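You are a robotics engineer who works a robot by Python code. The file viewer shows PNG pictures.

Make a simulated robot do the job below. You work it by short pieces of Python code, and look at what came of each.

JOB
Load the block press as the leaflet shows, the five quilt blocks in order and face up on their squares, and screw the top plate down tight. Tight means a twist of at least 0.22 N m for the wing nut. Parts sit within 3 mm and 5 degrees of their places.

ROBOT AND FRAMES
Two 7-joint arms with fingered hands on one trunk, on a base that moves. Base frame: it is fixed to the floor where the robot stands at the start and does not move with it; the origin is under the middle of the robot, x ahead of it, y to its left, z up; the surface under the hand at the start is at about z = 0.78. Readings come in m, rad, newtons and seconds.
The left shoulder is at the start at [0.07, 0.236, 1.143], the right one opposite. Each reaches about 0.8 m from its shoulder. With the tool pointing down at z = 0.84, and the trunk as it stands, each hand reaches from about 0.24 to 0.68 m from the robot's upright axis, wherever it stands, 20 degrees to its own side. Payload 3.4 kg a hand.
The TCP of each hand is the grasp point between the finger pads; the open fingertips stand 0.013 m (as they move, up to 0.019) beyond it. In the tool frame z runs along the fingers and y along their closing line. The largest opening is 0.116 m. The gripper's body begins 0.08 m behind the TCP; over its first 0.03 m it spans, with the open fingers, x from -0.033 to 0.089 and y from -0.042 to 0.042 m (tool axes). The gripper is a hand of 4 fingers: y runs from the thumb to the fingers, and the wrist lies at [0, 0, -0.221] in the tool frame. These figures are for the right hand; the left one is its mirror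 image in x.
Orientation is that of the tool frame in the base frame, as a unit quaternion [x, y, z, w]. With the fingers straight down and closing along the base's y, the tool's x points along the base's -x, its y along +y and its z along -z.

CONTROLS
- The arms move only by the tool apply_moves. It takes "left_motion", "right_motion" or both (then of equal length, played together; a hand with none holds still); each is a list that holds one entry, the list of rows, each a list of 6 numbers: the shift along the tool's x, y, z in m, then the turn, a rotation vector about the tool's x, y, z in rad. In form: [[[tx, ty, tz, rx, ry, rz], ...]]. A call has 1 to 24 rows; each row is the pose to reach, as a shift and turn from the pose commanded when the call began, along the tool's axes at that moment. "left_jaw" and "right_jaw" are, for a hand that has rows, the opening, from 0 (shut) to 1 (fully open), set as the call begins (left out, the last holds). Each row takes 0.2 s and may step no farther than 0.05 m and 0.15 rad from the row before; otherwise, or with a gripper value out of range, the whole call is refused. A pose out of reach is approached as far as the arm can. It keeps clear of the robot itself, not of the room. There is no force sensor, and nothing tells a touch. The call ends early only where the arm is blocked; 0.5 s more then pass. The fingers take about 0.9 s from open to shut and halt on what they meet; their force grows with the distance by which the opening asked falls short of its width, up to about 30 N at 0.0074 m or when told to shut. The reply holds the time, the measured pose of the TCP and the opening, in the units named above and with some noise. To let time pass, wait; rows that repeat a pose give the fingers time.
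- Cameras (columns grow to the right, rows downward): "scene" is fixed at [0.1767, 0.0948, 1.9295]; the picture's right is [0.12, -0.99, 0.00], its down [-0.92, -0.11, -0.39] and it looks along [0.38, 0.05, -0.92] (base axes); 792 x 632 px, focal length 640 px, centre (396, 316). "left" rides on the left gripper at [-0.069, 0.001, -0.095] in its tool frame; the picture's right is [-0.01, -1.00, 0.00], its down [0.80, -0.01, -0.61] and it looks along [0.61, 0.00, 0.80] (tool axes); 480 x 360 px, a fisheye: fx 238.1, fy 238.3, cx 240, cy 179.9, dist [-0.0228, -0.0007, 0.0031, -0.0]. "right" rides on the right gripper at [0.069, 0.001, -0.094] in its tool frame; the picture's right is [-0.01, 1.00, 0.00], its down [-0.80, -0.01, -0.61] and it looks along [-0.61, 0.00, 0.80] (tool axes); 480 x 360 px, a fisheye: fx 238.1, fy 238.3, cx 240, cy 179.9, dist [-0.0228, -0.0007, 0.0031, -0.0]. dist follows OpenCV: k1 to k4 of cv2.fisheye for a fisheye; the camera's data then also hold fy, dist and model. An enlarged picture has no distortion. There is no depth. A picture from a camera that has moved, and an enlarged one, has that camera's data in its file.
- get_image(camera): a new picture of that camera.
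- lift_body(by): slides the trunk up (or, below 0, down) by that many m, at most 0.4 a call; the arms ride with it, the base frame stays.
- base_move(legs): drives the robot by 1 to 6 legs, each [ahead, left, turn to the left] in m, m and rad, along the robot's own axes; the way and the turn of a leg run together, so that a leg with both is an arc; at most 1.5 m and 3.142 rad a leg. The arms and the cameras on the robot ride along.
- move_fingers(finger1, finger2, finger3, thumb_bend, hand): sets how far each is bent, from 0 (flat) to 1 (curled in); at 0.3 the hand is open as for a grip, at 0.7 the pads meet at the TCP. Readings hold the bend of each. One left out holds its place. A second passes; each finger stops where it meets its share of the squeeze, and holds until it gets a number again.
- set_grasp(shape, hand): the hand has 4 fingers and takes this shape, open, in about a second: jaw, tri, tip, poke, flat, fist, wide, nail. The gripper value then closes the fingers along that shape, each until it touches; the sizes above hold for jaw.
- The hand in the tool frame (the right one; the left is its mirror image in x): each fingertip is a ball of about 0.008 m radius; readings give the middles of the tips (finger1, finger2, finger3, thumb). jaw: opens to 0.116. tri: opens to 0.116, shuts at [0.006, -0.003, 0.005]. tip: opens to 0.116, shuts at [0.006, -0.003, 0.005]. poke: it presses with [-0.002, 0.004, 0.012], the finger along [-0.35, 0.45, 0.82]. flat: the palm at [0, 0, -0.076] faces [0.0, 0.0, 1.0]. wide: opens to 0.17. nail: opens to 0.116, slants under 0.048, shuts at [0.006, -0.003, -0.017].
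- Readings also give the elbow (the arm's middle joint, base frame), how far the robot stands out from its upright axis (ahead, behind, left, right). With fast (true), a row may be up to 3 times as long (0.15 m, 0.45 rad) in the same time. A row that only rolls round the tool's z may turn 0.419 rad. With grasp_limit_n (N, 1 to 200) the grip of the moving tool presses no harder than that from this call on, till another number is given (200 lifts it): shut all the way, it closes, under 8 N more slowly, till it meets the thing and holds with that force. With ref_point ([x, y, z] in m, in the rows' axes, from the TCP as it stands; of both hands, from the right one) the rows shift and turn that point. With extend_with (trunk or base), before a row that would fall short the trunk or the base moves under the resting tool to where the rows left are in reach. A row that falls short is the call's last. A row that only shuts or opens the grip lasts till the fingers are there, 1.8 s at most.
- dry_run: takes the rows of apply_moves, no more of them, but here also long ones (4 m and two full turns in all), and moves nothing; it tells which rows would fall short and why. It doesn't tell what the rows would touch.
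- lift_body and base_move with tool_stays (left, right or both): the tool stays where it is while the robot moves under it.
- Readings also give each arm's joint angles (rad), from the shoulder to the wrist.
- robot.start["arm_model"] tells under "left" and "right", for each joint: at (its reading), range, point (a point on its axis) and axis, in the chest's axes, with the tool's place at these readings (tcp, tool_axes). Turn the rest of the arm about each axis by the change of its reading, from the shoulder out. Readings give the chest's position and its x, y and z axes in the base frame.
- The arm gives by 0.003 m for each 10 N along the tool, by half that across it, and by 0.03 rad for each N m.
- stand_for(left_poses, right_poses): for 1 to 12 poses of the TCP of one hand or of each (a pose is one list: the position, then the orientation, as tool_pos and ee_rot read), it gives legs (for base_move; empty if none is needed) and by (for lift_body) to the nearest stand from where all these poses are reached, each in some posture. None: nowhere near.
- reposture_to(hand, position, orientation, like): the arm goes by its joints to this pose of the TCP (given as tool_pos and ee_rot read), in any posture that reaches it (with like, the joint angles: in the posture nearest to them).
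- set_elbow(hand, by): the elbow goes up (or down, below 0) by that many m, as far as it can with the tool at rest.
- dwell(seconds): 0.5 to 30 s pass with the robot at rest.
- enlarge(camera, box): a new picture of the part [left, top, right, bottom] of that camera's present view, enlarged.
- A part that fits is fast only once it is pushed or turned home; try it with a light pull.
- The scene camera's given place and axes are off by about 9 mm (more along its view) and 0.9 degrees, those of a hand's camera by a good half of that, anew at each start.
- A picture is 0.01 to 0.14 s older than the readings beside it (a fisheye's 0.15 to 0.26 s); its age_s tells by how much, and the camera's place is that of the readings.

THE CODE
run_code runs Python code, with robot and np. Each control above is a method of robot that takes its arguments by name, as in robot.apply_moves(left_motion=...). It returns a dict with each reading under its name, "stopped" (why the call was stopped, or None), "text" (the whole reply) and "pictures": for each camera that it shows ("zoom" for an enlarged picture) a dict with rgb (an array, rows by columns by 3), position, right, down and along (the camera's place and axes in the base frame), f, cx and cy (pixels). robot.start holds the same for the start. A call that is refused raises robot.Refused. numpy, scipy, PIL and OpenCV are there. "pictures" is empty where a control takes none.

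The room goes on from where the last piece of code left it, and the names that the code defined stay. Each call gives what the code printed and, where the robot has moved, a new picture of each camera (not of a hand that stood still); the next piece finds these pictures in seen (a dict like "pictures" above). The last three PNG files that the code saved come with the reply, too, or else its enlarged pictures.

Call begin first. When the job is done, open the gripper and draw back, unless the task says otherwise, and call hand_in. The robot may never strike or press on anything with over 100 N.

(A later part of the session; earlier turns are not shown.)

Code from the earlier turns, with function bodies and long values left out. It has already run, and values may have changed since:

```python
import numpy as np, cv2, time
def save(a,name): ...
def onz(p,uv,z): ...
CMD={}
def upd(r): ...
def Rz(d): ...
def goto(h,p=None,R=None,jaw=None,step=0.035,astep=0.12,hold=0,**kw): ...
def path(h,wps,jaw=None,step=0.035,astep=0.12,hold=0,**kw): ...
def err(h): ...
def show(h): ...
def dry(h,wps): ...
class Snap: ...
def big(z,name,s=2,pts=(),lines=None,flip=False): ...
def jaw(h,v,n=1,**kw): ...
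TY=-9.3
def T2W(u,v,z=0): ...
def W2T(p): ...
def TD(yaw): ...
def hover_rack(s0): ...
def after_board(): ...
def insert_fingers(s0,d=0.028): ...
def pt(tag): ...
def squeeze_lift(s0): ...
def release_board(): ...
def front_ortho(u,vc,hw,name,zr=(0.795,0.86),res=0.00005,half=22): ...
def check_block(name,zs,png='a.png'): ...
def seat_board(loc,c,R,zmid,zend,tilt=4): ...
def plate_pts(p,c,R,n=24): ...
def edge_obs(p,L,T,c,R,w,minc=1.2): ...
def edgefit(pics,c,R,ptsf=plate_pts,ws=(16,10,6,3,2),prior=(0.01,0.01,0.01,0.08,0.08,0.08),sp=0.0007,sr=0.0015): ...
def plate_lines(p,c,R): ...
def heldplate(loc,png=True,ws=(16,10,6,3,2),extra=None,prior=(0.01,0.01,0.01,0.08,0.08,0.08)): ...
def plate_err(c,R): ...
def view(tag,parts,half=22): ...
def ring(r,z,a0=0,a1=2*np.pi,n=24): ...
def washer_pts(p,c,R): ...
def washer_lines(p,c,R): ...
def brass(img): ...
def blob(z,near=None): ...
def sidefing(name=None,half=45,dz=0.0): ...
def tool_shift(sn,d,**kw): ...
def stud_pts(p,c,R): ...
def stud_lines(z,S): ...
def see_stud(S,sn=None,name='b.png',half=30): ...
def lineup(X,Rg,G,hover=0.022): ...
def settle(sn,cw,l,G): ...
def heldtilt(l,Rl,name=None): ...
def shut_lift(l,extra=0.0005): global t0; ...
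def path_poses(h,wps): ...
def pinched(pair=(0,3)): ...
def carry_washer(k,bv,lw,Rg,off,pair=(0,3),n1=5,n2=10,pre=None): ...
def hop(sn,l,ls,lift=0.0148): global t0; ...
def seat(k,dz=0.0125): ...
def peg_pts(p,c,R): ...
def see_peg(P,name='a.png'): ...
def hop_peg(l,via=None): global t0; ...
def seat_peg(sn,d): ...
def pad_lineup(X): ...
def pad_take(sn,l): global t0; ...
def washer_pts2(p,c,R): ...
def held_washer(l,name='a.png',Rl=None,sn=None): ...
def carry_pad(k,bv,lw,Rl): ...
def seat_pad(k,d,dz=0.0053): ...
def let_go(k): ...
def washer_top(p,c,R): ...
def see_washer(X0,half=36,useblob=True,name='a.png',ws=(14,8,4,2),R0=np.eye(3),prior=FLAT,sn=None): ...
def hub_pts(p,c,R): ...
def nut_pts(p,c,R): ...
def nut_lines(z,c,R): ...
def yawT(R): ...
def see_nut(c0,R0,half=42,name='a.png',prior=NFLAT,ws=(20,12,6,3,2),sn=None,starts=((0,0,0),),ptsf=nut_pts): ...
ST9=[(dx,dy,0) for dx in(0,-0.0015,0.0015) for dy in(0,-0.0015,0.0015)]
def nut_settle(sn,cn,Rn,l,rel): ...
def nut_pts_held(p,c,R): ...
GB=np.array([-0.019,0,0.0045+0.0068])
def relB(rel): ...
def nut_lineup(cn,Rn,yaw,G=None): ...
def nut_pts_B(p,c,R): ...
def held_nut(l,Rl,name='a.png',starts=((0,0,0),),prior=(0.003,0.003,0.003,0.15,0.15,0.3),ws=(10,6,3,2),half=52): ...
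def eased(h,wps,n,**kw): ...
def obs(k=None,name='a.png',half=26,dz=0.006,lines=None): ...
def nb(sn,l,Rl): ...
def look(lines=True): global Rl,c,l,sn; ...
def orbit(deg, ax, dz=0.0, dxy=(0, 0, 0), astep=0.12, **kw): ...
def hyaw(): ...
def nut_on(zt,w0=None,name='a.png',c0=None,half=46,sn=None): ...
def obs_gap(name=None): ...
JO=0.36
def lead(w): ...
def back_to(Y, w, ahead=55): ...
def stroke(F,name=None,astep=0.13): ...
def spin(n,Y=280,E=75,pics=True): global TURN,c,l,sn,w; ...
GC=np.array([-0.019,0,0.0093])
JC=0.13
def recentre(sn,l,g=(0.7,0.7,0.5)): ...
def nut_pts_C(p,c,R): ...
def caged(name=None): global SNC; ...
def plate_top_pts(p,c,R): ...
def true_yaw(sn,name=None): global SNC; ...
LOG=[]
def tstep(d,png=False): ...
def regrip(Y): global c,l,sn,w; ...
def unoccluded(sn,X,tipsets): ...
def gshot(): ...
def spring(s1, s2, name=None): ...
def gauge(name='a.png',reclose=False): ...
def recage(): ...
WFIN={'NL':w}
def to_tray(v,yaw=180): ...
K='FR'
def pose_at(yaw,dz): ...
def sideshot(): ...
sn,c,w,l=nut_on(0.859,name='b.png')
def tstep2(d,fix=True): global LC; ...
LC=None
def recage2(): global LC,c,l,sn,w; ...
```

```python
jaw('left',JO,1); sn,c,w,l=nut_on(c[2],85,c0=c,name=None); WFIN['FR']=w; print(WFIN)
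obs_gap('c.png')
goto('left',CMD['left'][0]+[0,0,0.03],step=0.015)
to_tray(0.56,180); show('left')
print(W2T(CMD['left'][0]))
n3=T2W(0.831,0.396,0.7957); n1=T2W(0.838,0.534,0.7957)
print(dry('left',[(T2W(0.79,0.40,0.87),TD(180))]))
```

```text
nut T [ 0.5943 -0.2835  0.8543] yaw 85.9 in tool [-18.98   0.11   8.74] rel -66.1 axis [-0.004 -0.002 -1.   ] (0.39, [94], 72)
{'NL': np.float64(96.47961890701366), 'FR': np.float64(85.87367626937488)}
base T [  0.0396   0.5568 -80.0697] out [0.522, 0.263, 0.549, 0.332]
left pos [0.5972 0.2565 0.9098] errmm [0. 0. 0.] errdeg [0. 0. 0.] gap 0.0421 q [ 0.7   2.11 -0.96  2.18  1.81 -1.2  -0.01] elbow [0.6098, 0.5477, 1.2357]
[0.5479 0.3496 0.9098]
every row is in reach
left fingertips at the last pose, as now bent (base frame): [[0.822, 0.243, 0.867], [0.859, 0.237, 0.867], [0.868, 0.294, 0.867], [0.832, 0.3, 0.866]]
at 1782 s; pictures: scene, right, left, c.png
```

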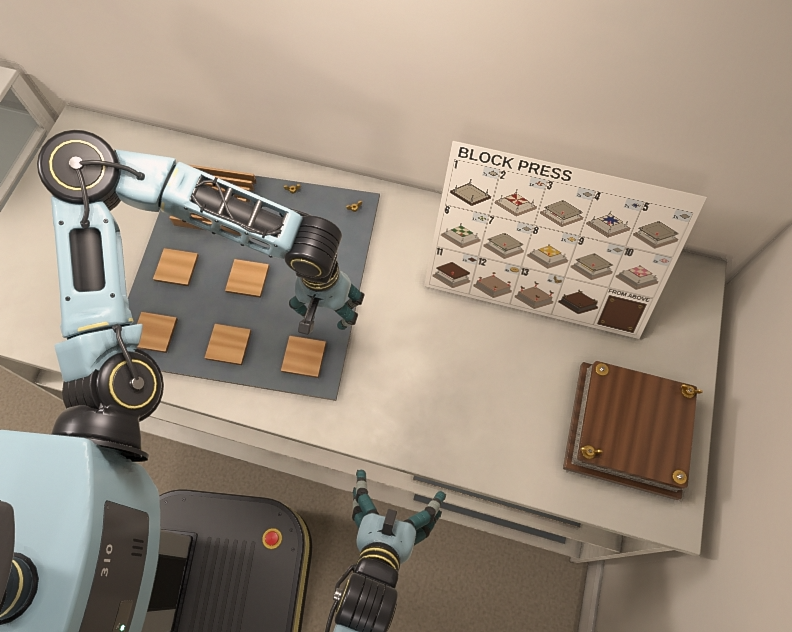

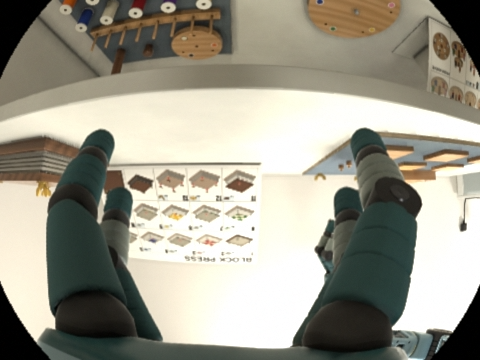

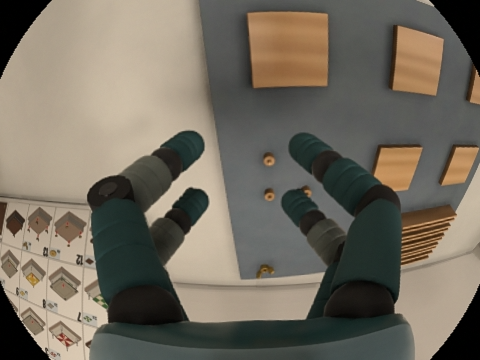

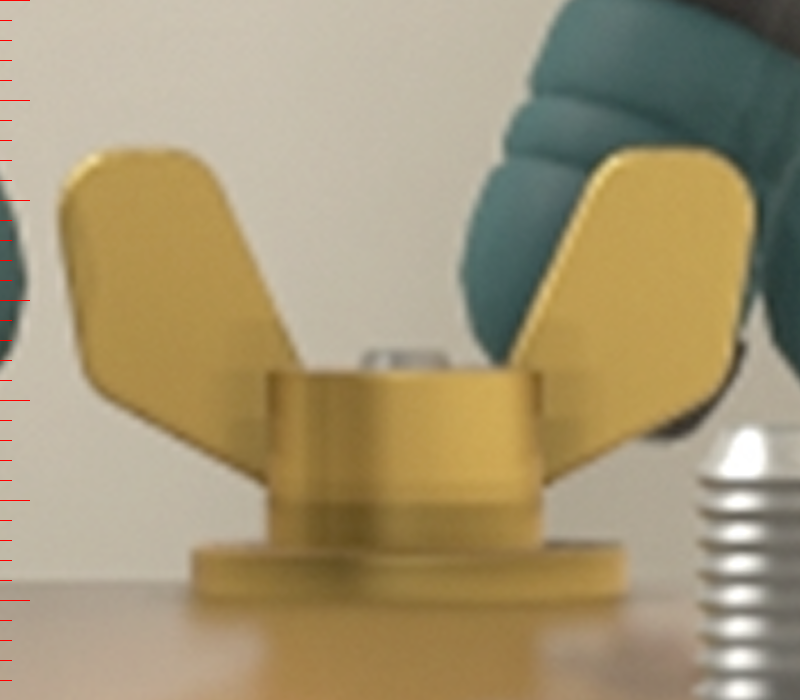

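```python
path('left',[(T2W(0.78,0.42,0.88),TD(180))],jaw=0.5); show('left')
sn,c3,R3,l,rel=see_nut(n3,Rz(TY-55),half=30,name='a.png',starts=[(dx,dy,da) for dx in(0,-0.003,0.003) for dy in(0,-0.003,0.003) for da in (0,)])
sn,c1,R1,l,rel=see_nut(n1,Rz(TY-75),half=30,name='b.png',sn=sn,starts=[(dx,dy,da) for dx in(0,-0.003,0.003) for dy in(0,-0.003,0.003) for da in (0,)])
for y in (35,215):
    R_=TD(y); print(y,dry('left',[(T2W(0.78,0.42,0.88),TD((180+y)/2)),(n3-R_@GB+[0,0,0.045],R_),(n3-R_@GB,R_)]))
```

```text
left pos [0.8397 0.2896 0.8811] errmm [2.1 1.2 1.1] errdeg [0.02 0.23 0.12] gap 0.0569 q [ 0.71  1.86 -1.14  1.21  1.94 -1.28 -0.83] elbow [0.6352, 0.5062, 1.1835]
nut T [0.8279 0.3954 0.7963] yaw -51.7 in tool [46.02 25.53 84.94] rel 51.8 axis [ 0.     0.001 -1.   ] (0.34, [94], 82)
nut T [0.8397 0.5368 0.7958] yaw -51.3 in tool [  58.08 -115.85   85.35] rel 51.4 axis [ 0.     0.001 -1.   ] (0.52, [24], 19)
35 left hand would fall short: row 2, 3 (row 2: joint 7 at its end (1 is at the shoulder); short by 0.018 m and 0.384 rad; another posture of the arm reaches the last pose; with extend_with the robot looks for a place from which the rows are in reach)
left fingertips at the last pose, as now bent (base frame): [[0.869, 0.29, 0.804], [0.835, 0.275, 0.804], [0.867, 0.208, 0.804], [0.9, 0.224, 0.803]]
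215 left hand would fall short: row 3 (row 3: the arm is stretched; short by 0.02 m and 0.0 rad; the last pose is in reach with the trunk moved by -0.05 m; with extend_with the robot looks for a place from which the rows are in reach)
left fingertips at the last pose, as now bent (base frame): [[0.901, 0.225, 0.804], [0.935, 0.241, 0.804], [0.903, 0.308, 0.804], [0.87, 0.292, 0.803]]
at 1784 s; pictures: scene, left, a.png, b.png
```

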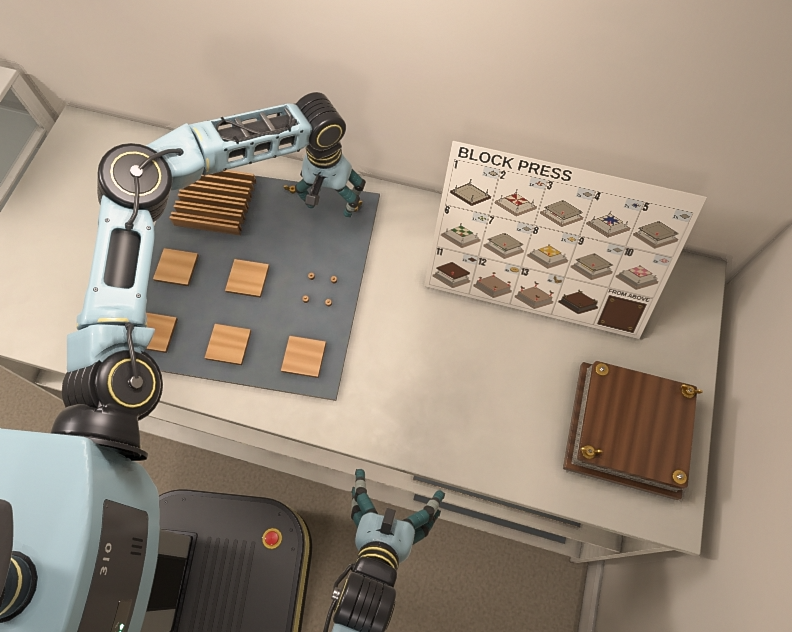

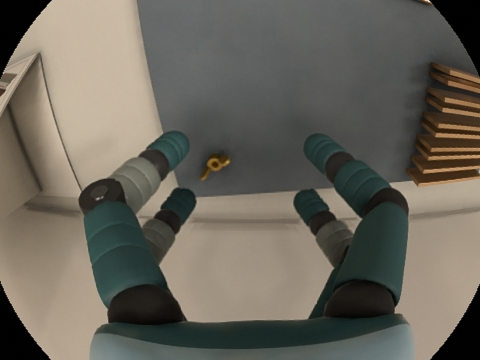

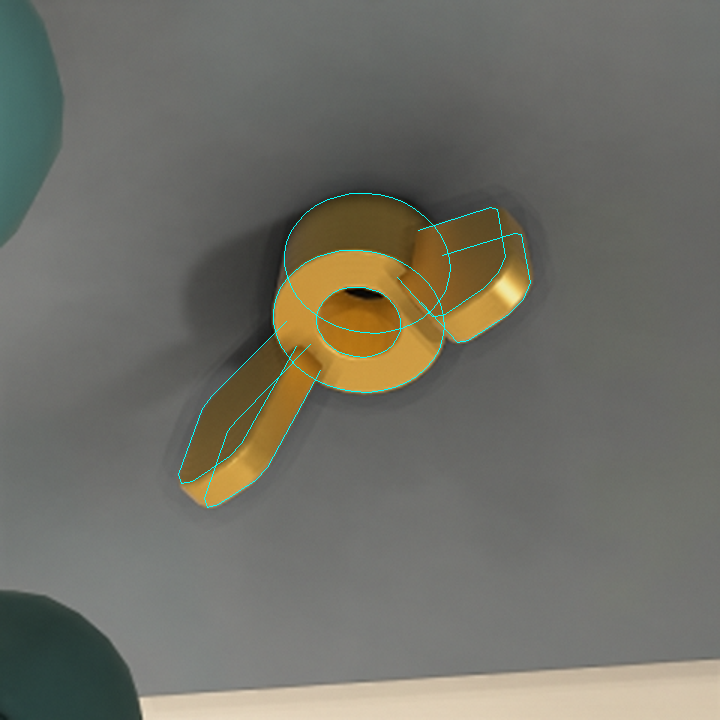

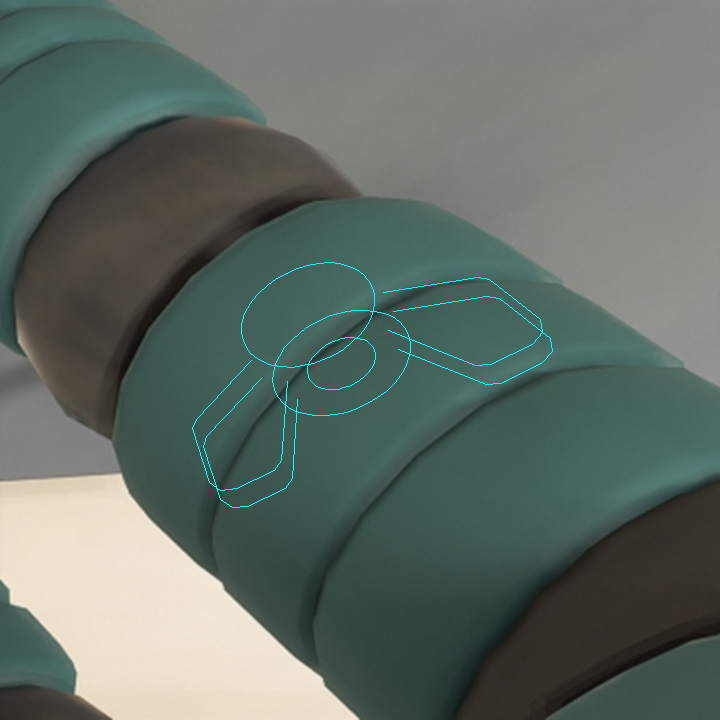

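```python
cn,Rn=c3,R3
R_=TD(398.3); print(dry('left',[(T2W(0.78,0.42,0.88),TD(270)),(T2W(0.78,0.42,0.88),TD(340)),(cn-R_@GB+[0,0,0.045],R_),(cn-R_@GB,R_)]))
G1=np.array([-0.0315,0,0.0088])
R_=TD(308.3); print(dry('left',[(T2W(0.78,0.42,0.88),TD(270)),(cn-R_@G1+[0,0,0.045],R_),(cn-R_@G1,R_),(cn-R_@G1+T2W(-0.08,0,0),TD(270))]))
print(robot.start['arm_model']['left'].keys() if isinstance(robot.start['arm_model']['left'],dict) else robot.start['arm_model']['left'][-1])
```

```text
left hand would fall short: row 3, 4 (row 3: joint 7 at its end (1 is at the shoulder); short by 0.004 m and 0.367 rad; another posture of the arm reaches the last pose; with extend_with the robot looks for a place from which the rows are in reach)
left fingertips at the last pose, as now bent (base frame): [[0.864, 0.289, 0.804], [0.831, 0.272, 0.804], [0.866, 0.207, 0.805], [0.899, 0.225, 0.804]]
every row is in reach
left fingertips at the last pose, as now bent (base frame): [[0.82, 0.274, 0.802], [0.827, 0.311, 0.802], [0.754, 0.323, 0.802], [0.748, 0.286, 0.801]]
dict_keys(['at', 'range', 'point', 'axis', 'slides', 'tcp', 'tool_axes'])
at 1784 s; pictures: scene
```

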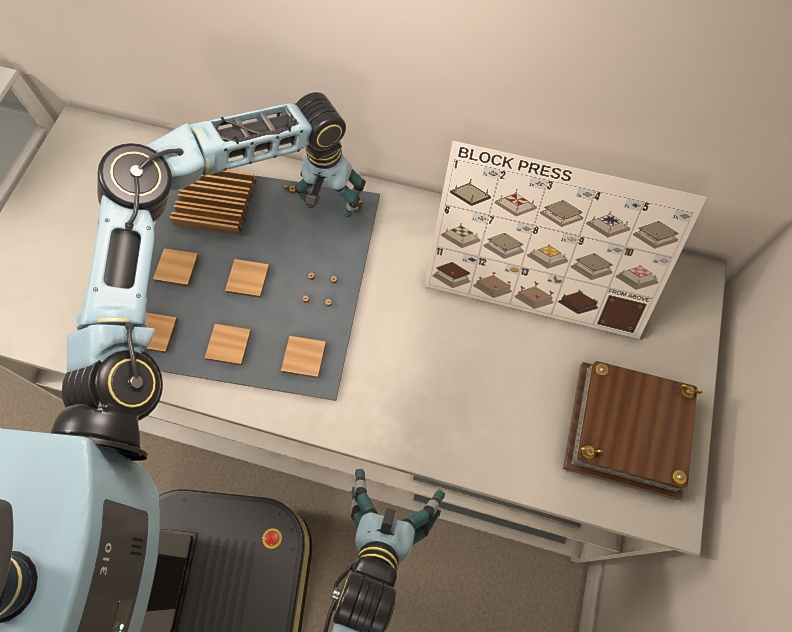

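```python
def wing_lineup(cn,Rn,yaw):
    R_=TD(yaw)
    path('left',[(cn-R_@G1+[0,0,0.045],R_),(cn-R_@G1+[0,0,0.026],R_)],jaw=0.14,astep=0.15); show('left')
    sn,cn,Rn,l,rel=see_nut(cn,Rn,name='c.png',starts=ST9)
    R_=CMD['left'][1]@Rz(rel); goto('left',CMD['left'][0]+sn.Rt@l-sn.Rt@Rz(rel)@G1+[0,0,0.008],R_,step=0.006)
    sn,cn,Rn,l,rel=see_nut(cn,Rn,name=None,starts=ST9[:3],half=48)
    d=l-G1; tool_shift(sn,d*[0.6,0.6,1],step=0.002)
    return see_nut(cn,Rn,name='b.png',starts=ST9[:3],half=52)
path('left',[(T2W(0.78,0.42,0.88),TD(308.3))],astep=0.147)
sn=Snap('left'); save(sn.F['rgb'],'a.png')
sn,cn,Rn,l,rel=wing_lineup(cn,Rn,308.3); show('left')
```

```text
left pos [0.8667 0.2844 0.8313] errmm [1.1 0.5 0.2] errdeg [-0.04  0.16 -0.08] gap 0.0164 q [ 0.53  1.68 -1.04  0.94  1.97 -1.23  1.28] elbow [0.6407, 0.4719, 1.1461]
nut T [0.8268 0.3953 0.7961] yaw -51.7 in tool [-30.99  -2.25  35.63] rel -0.0 axis [-0.    -0.003 -1.   ] (0.28, [94], 79)
nut T [0.8272 0.3956 0.796 ] yaw -51.7 in tool [-31.06  -0.14  16.5 ] rel -0.0 axis [ 0.001 -0.002 -1.   ] (0.18, [97], 90)
nut T [0.8269 0.3953 0.7955] yaw -51.6 in tool [-31.37   0.17   8.47] rel -0.0 axis [ 0.001 -0.002 -1.   ] (0.19, [99], 91)
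left pos [0.8644 0.2834 0.804 ] errmm [ 1.3 -0.  -0.6] errdeg [-0.04  0.16 -0.04] gap 0.0169 q [ 0.51  1.64 -1.07  0.92  1.98 -1.17  1.28] elbow [0.6383, 0.4679, 1.1363]
at 1793 s; pictures: scene, left, a.png, c.png, b.png
```

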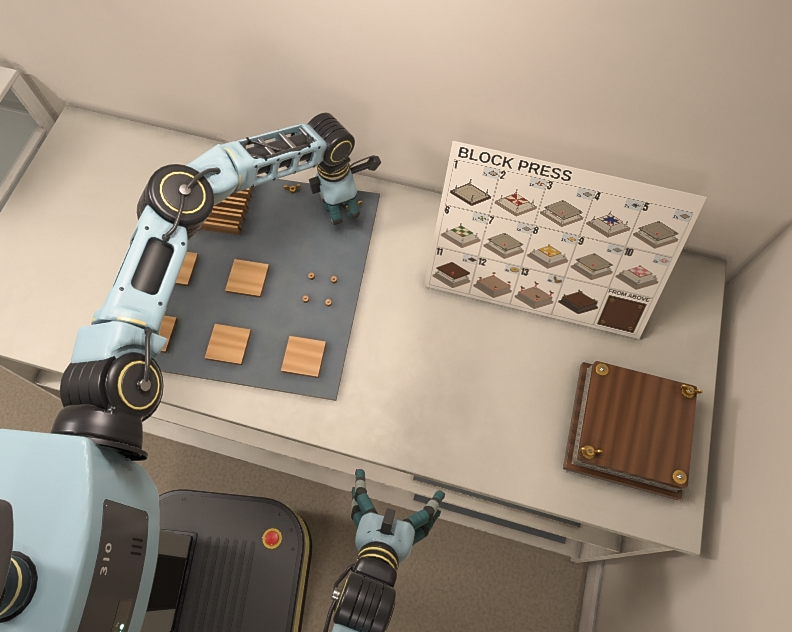

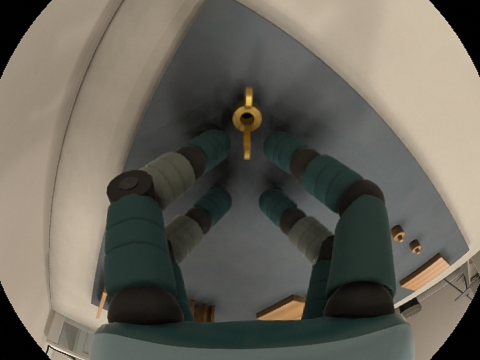

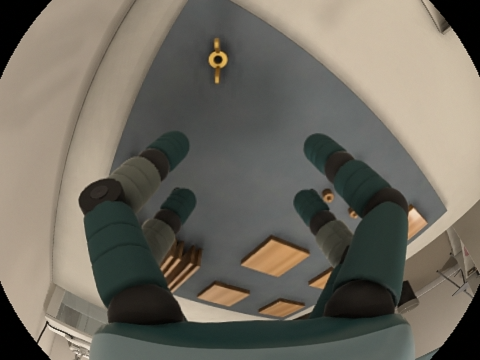

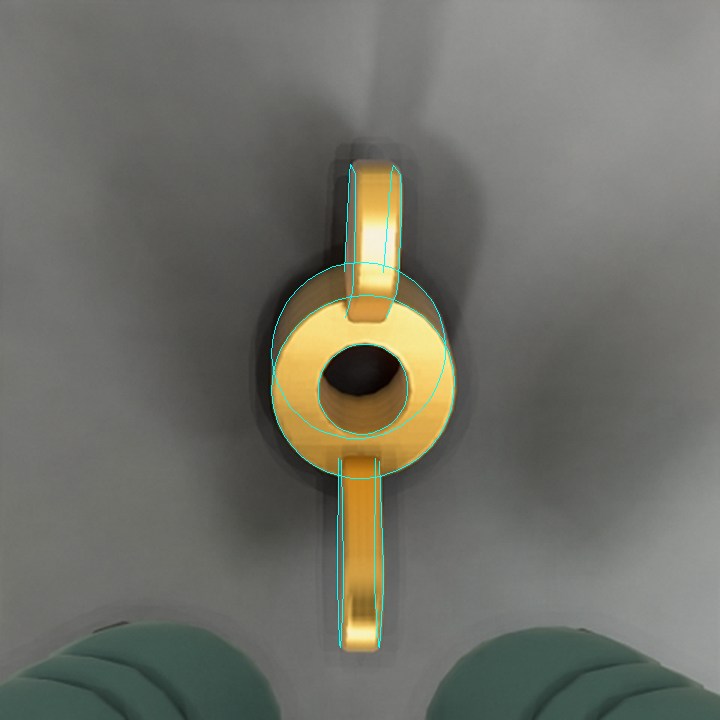

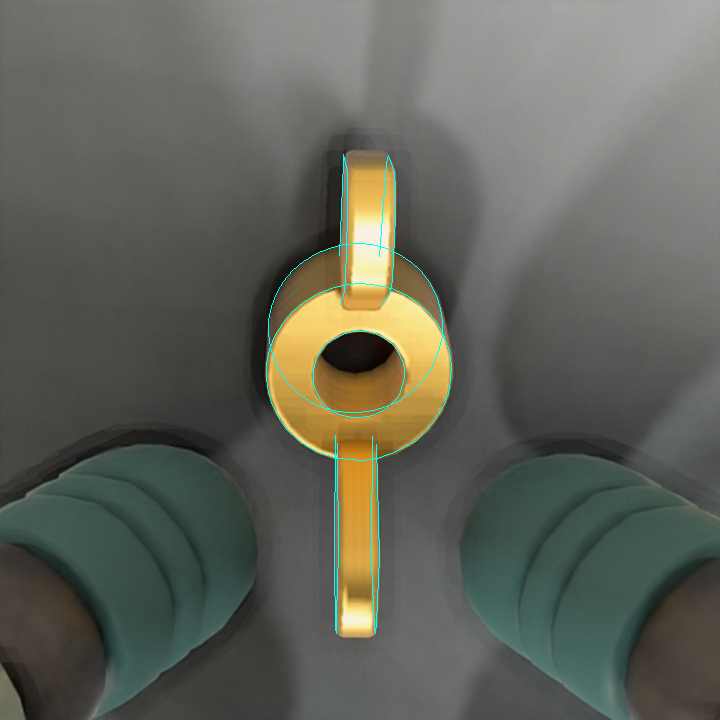

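```python
def wing_shift(target,yaw):
    global sn,cn,Rn,l
    Rl=sn.Rt.T@Rn; jaw('left',0,1,grasp_limit_n=8); upd(robot.dwell(seconds=0.5))
    sn,c_,l,Rl=held_nut(l,Rl,'c.png')
    p0,R0=CMD['left']; R_=TD(yaw); p1=target-R_@l; p1[2]=p0[2]+0.0015
    eased('left',[(p0+[0,0,0.0015],R0),(p1,R_)],16); show('left')
    sn,c_,l,Rl=held_nut(l,Rl,'b.png'); return c_,Rl
c_,Rl=wing_shift(T2W(0.745,0.40,0.7957),270)
```

```text
nut T [0.8263 0.3949 0.7957] yaw -50.2 in tool [-31.25  -0.55   8.3 ] rel -1.4 axis [-0.022  0.026 -0.999] (0.41, [85], 71)
   tips [ 6.7  4.4  4.6  4.1 -6.2  4.  -7.4  4. ] 1795.6
left pos [0.8074 0.3067 0.8071] errmm [2.  1.6 1. ] errdeg [-0.03 -0.32 -0.19] gap 0.0016 q [ 0.5   1.89 -1.25  1.39  2.06 -0.96  0.79] elbow [0.633, 0.5024, 1.1894]
nut T [0.7472 0.4017 0.7982] yaw -88.7 in tool [-31.16  -0.63   8.52] rel -1.5 axis [-0.018  0.028 -0.999] (0.39, [83], 69)
   tips [ 6.7  4.4  4.6  4.1 -6.2  4.  -7.4  4. ] 1799.9
at 1800 s; pictures: scene, left, c.png, b.png
```

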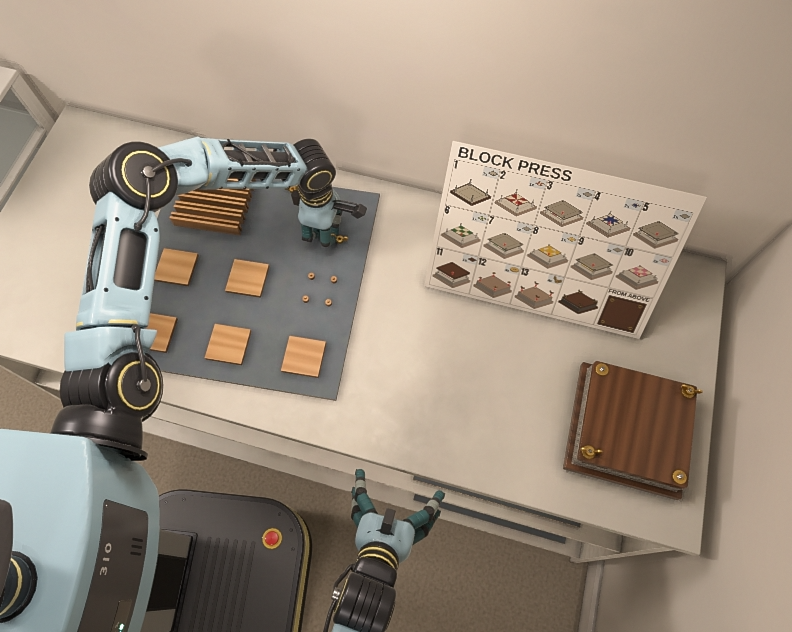

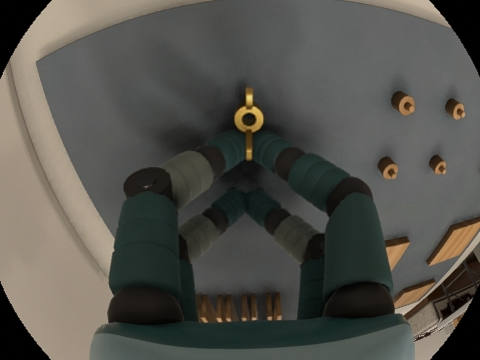

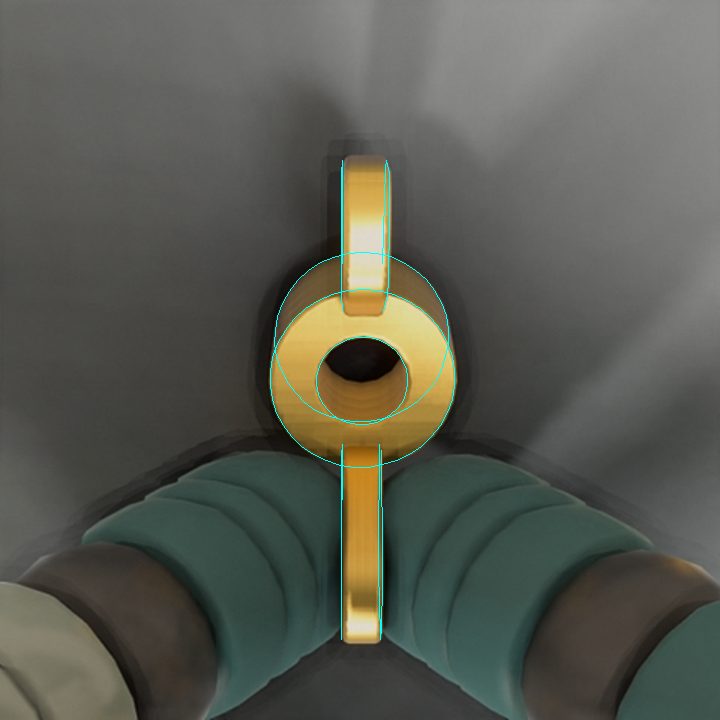

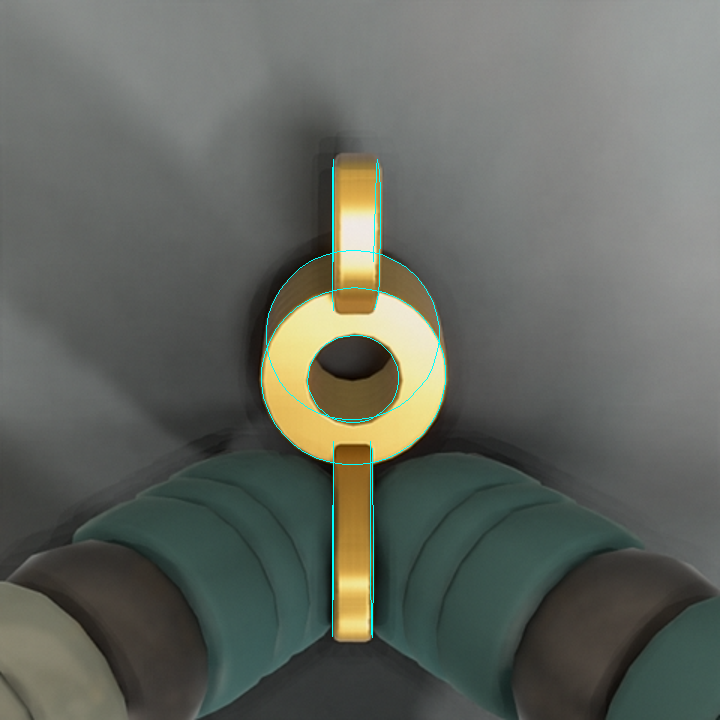

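```python
goto('left',CMD['left'][0]+[0,0,-0.0022],step=0.001); jaw('left',0.16,1)
goto('left',CMD['left'][0]+[0,0,0.026],step=0.008)
sn,c3,R3,l,rel=see_nut(np.r_[c_[:2],0.7957],Rz(TY-89),starts=ST9,name='c.png')
path('left',[(CMD['left'][0]+[0,0,0.04],None),(T2W(0.79,0.545,0.875),TD(280))]); show('left')
sn,c1,R1,l,rel=see_nut(n1,Rz(TY-75),half=30,name='b.png',starts=[(dx,dy,da) for dx in(0,-0.003,0.003) for dy in(0,-0.003,0.003) for da in (0,)])
big(sn.zoom([60,0,420,360]),'a.png',2)
```

```text
nut T [0.7453 0.4023 0.7954] yaw -91.8 in tool [-30.77  -1.54  34.55] rel 1.6 axis [-0.001  0.005 -1.   ] (0.31, [98], 85)
left pos [0.8673 0.4124 0.8755] errmm [-0.4  2.2  0.5] errdeg [-0.16 -0.16 -0.05] gap 0.0179 q [ 0.66  2.08 -1.46  1.23  2.27 -1.09  0.57] elbow [0.6158, 0.5453, 1.2223]
nut T [0.8341 0.5321 0.7953] yaw -68.9 in tool [-21.67  41.27  79.08] rel -11.2 axis [ 0.    -0.001 -1.   ] (0.22, [96], 90)
at 1807 s; pictures: scene, left, c.png, b.png, a.png
```

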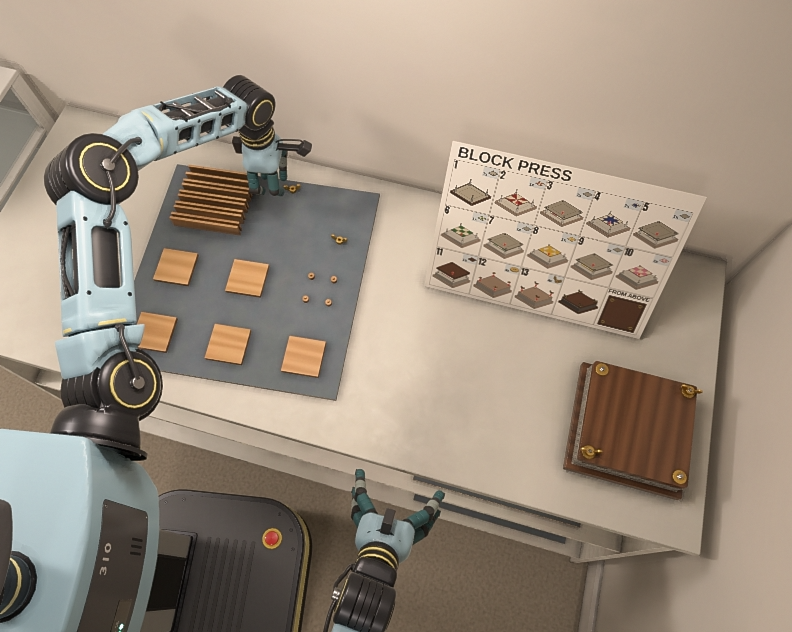

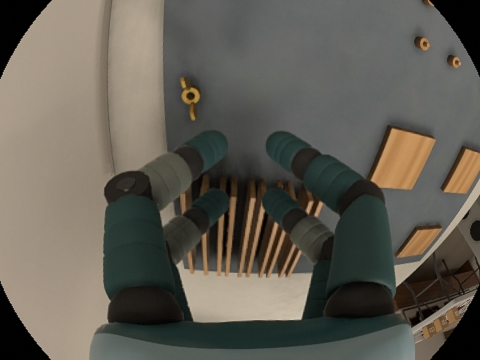

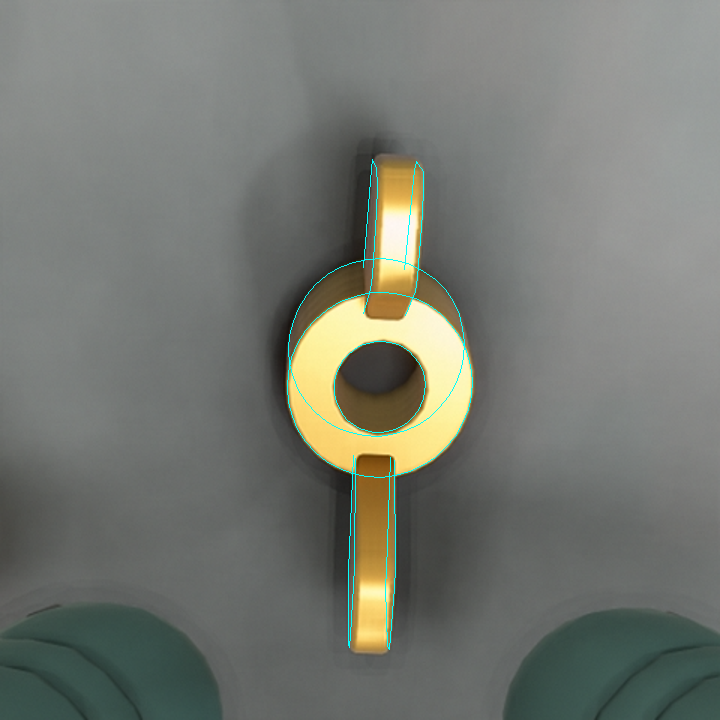

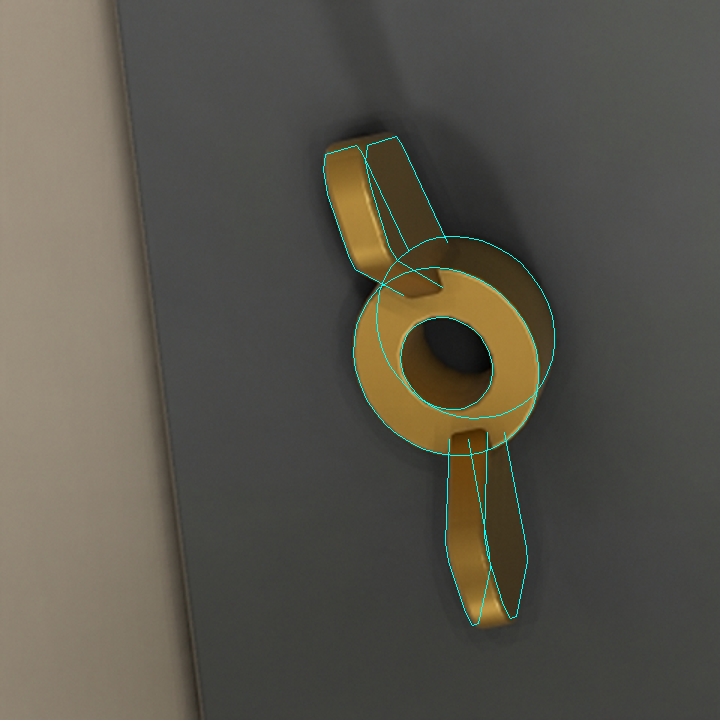

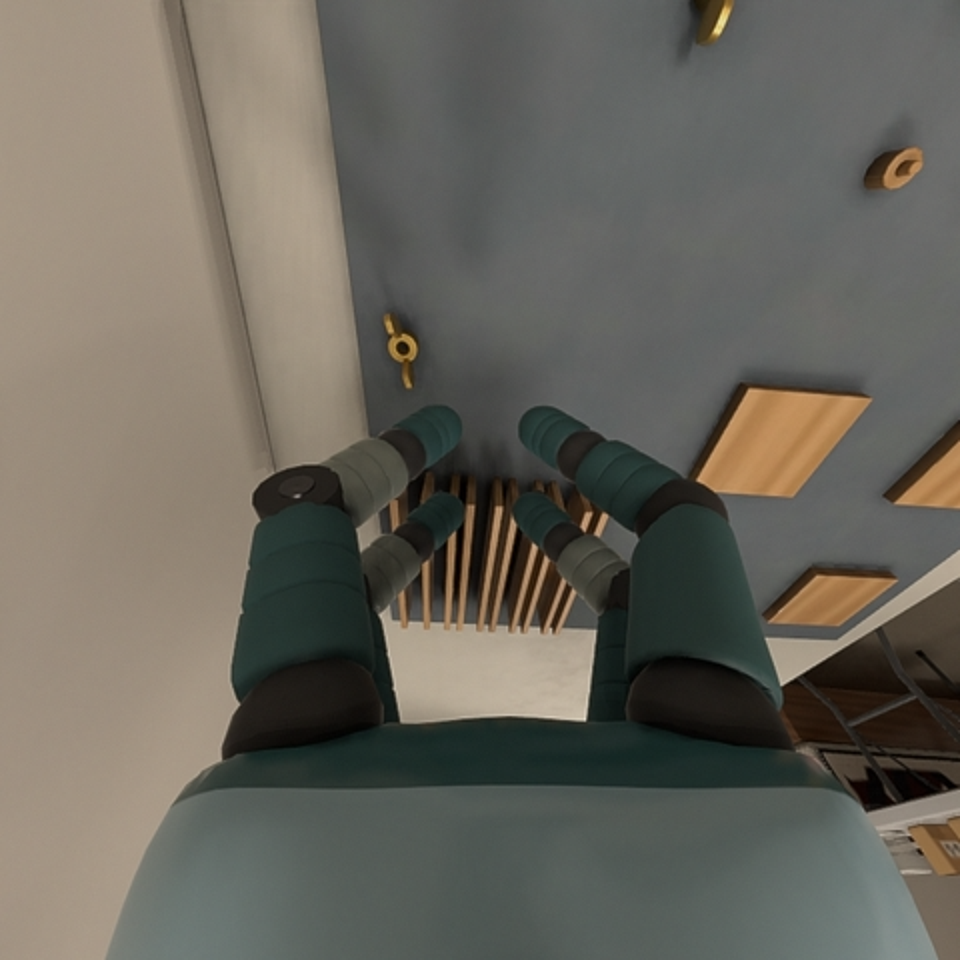

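```python
z=sn.zoom([60,0,420,360])
for uv in [(428,473),(470,476),(497,478),(512,480)]:
    print([W2T(onz(z,np.array([uv])/2.,h)[0]).round(4) for h in (0.787,0.80)])
R_=TD(291.1); print(W2T(c1-R_@G1), W2T(c1-R_@G1+R_@[0.028,0.02,0]),W2T(c1-R_@G1+R_@[0.028,-0.02,0]))
print(dry('left',[(c1-R_@G1+[0,0,0.045],R_),(c1-R_@G1,R_),(T2W(0.745,0.53,0.805),TD(270))]))
```

```text
[array([0.8149, 0.6119, 0.787 ]), array([0.8143, 0.6021, 0.8   ])]
[array([0.7876, 0.6093, 0.787 ]), array([0.789 , 0.5997, 0.8   ])]
[array([0.7698, 0.6077, 0.787 ]), array([0.7725, 0.5982, 0.8   ])]
[array([0.7597, 0.6075, 0.787 ]), array([0.7631, 0.598 , 0.8   ])]
[0.8228 0.5614 0.8041] [0.8314 0.5948 0.8041] [0.794  0.5804 0.8041]
every row is in reach
left fingertips at the last pose, as now bent (base frame): [[0.835, 0.382, 0.801], [0.842, 0.42, 0.801], [0.807, 0.426, 0.8], [0.802, 0.389, 0.8]]
at 1807 s; pictures: scene, 2990_zoom.png
```

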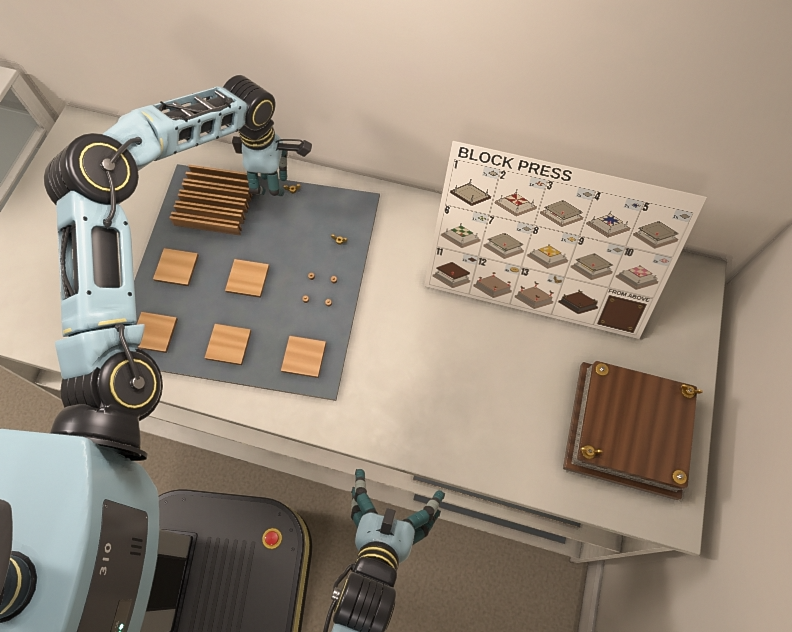

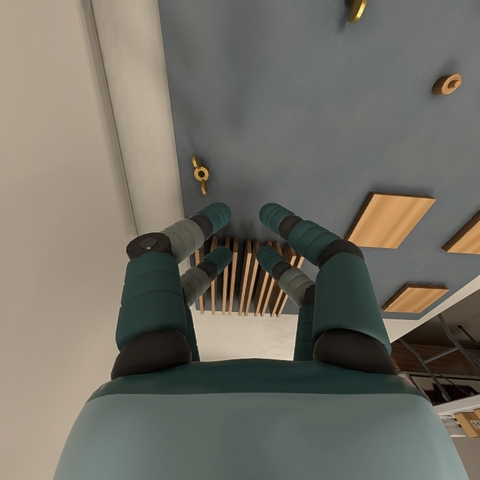

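```python
sn,cn,Rn,l,rel=wing_lineup(c1,R1,291.1); show('left')
```

```text
left pos [0.9045 0.4225 0.832 ] errmm [1.8 1.4 1.9] errdeg [ 0.    0.   -0.03] gap 0.0154 q [ 0.69  1.86 -1.59  0.9   2.37 -1.1   0.6 ] elbow [0.6376, 0.5148, 1.1721]
nut T [0.8347 0.5323 0.7957] yaw -68.8 in tool [-31.84  -1.5   34.83] rel -0.1 axis [ 0.     0.001 -1.   ] (0.31, [98], 84)
nut T [0.8348 0.5326 0.7957] yaw -68.8 in tool [-31.99   0.07  16.69] rel -0.1 axis [ 0.001  0.002 -1.   ] (0.26, [97], 86)
nut T [0.8342 0.5323 0.7956] yaw -68.9 in tool [-32.07  -0.1    8.49] rel -0.1 axis [ 0.001  0.004 -1.   ] (0.26, [96], 81)
left pos [0.9024 0.4223 0.8052] errmm [1.  2.1 1. ] errdeg [ 0.02 -0.16 -0.16] gap 0.0154 q [ 0.7   1.8  -1.66  0.87  2.42 -1.05  0.58] elbow [0.6395, 0.5071, 1.1585]
at 1812 s; pictures: scene, left, c.png, b.png
```

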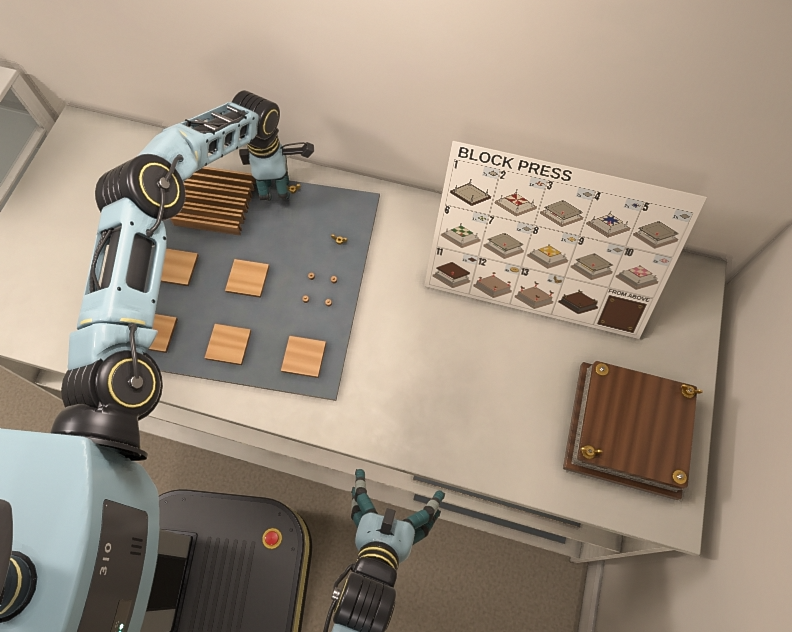

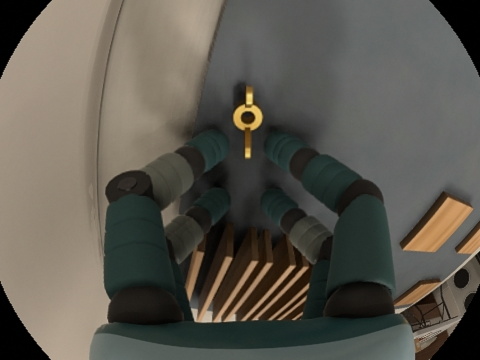

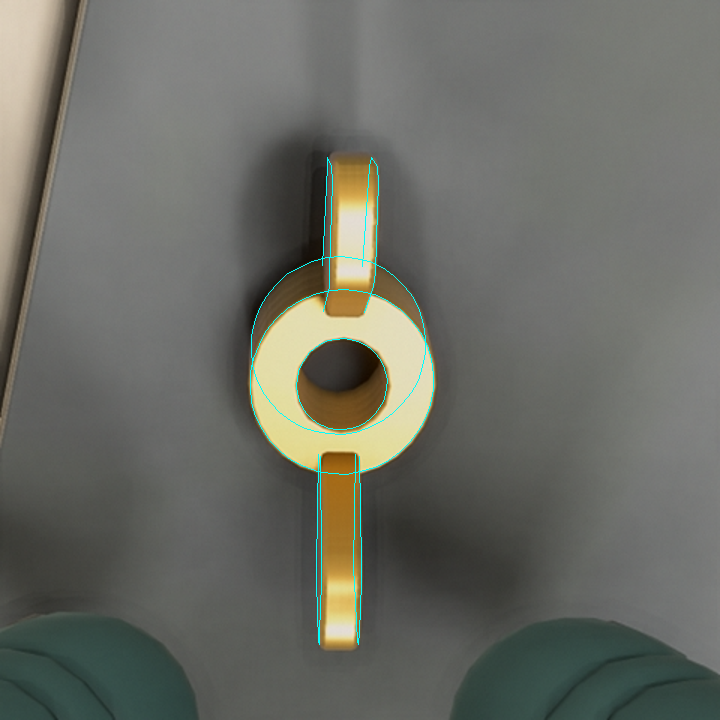

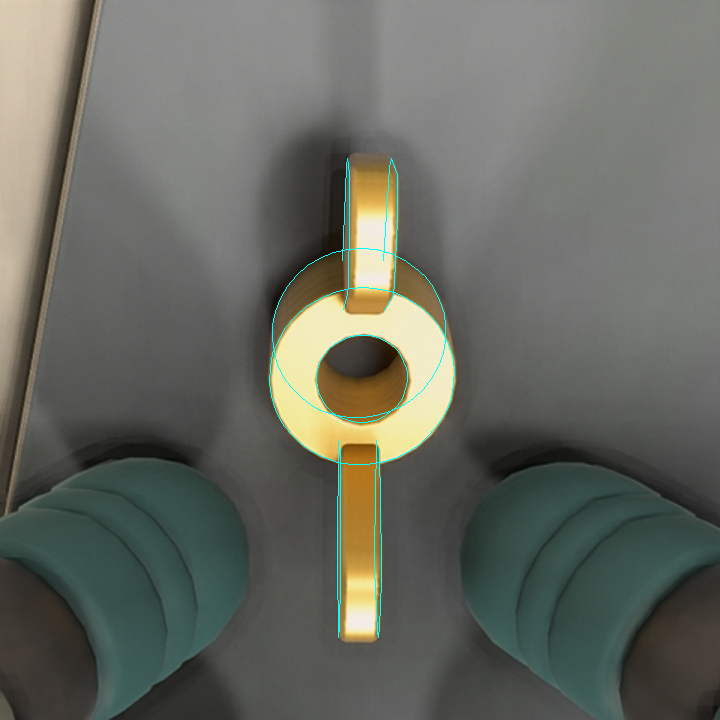

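```python
c_,Rl=wing_shift(T2W(0.75,0.505,0.7957),270)
```

```text
nut T [0.8344 0.5328 0.7959] yaw -70.1 in tool [-31.84   0.31   8.2 ] rel 1.2 axis [-0.027  0.026 -0.999] (0.27, [77], 66)
   tips [ 8.8  4.8  4.8  4.1 -5.7  3.5 -6.3  3.8] 1813.7
left pos [0.8278 0.4096 0.8057] errmm [1.2 1.  0. ] errdeg [-0.03 -0.32  0.22] gap 0.0 q [ 0.66  2.05 -1.6   1.42  2.23 -0.86  0.51] elbow [0.6191, 0.5438, 1.2117]
nut T [0.7515 0.5066 0.7972] yaw -90.7 in tool [-31.81   0.35   8.34] rel 1.0 axis [-0.032  0.027 -0.999] (0.28, [77], 69)
   tips [ 8.8  4.8  4.8  4.1 -5.7  3.5 -6.3  3.8] 1817.6
at 1818 s; pictures: scene, left, c.png, b.png
```

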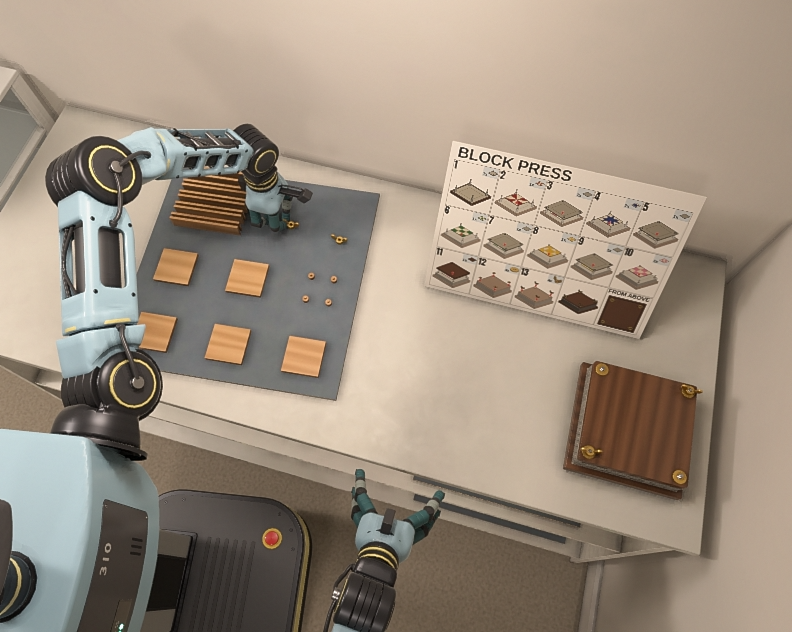

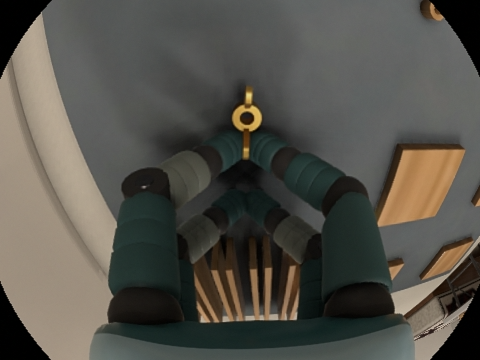

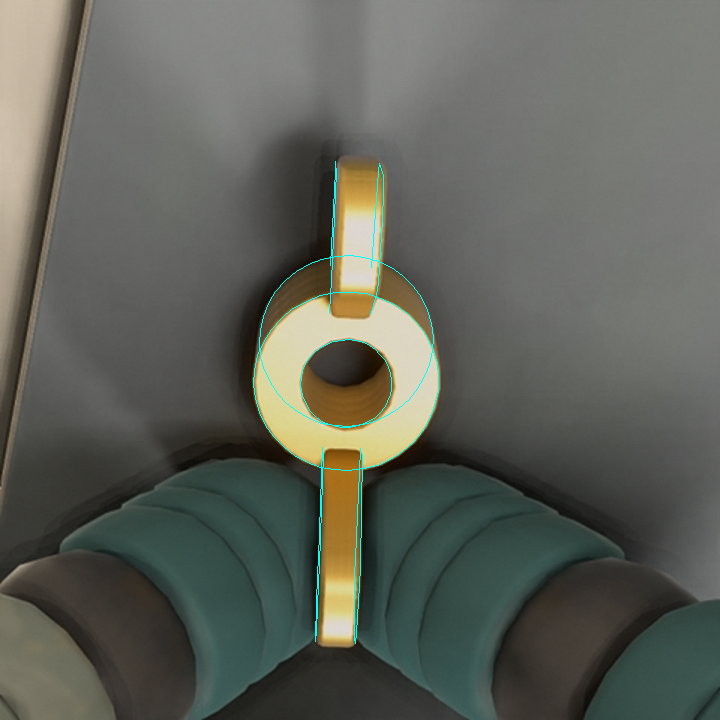

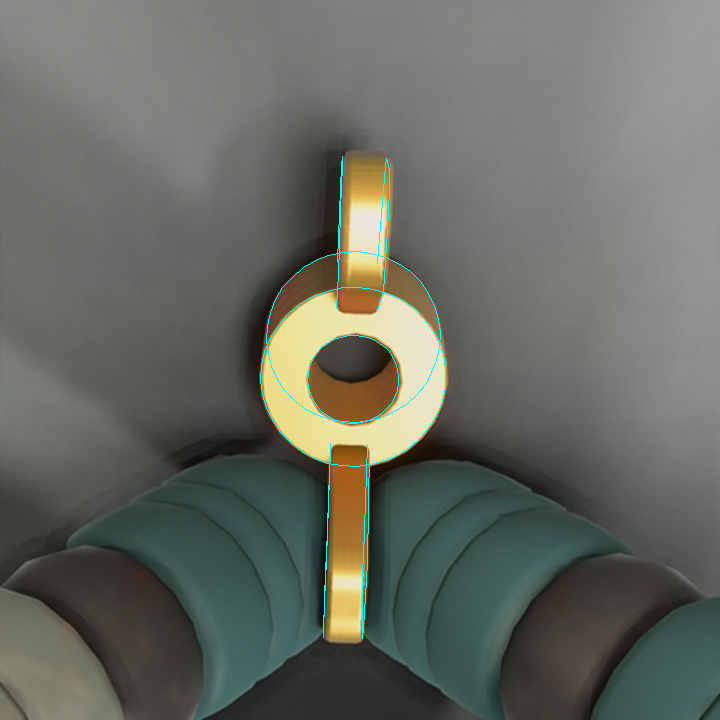

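```python
goto('left',CMD['left'][0]+[0,0,-0.0015],step=0.001); jaw('left',0.16,1)
goto('left',CMD['left'][0]+[0,0,0.026],step=0.008)
sn,c1,R1,l,rel=see_nut(np.r_[c_[:2],0.7957],Rz(TY-90),starts=ST9,name='a.png')
goto('left',CMD['left'][0]+[0,0,0.025])
sn,cn,Rn,l,rel=nut_lineup(c3,R3,178.2); show('left')
```

```text
nut T [0.7505 0.5059 0.7956] yaw -91.0 in tool [-32.     0.4   35.03] rel 0.8 axis [-0.     0.001 -1.   ] (0.28, [99], 89)
left pos [0.8193 0.2737 0.8328] errmm [0.1 0.8 0.1] errdeg [-0.25 -0.21 -0.15] gap 0.0461 q [ 0.72  1.8  -1.23  1.26  1.9  -1.16 -0.78] elbow [0.64, 0.4971, 1.1661]
nut T [0.7447 0.402  0.7959] yaw -91.8 in tool [-20.19   1.11  36.94] rel 89.8 axis [ 0.004  0.003 -1.   ] (0.29, [98], 82)
nut T [0.7449 0.4012 0.7965] yaw -91.9 in tool [-19.19   0.41  16.07] rel -89.6 axis [ 0.002  0.002 -1.   ] (0.41, [97], 82)
nut T [0.7448 0.4021 0.7969] yaw -91.8 in tool [-19.89   0.41  10.43] rel -89.7 axis [ 0.002  0.003 -1.   ] (0.4, [100], 85)
left pos [0.8198 0.2739 0.8074] errmm [2.1 2.1 0.1] errdeg [-0.11  0.01  0.14] gap 0.0461 q [ 0.7   1.75 -1.26  1.22  1.92 -1.11 -0.78] elbow [0.6411, 0.4913, 1.1575]
at 1829 s; pictures: scene, left, a.png, c.png, b.png
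```

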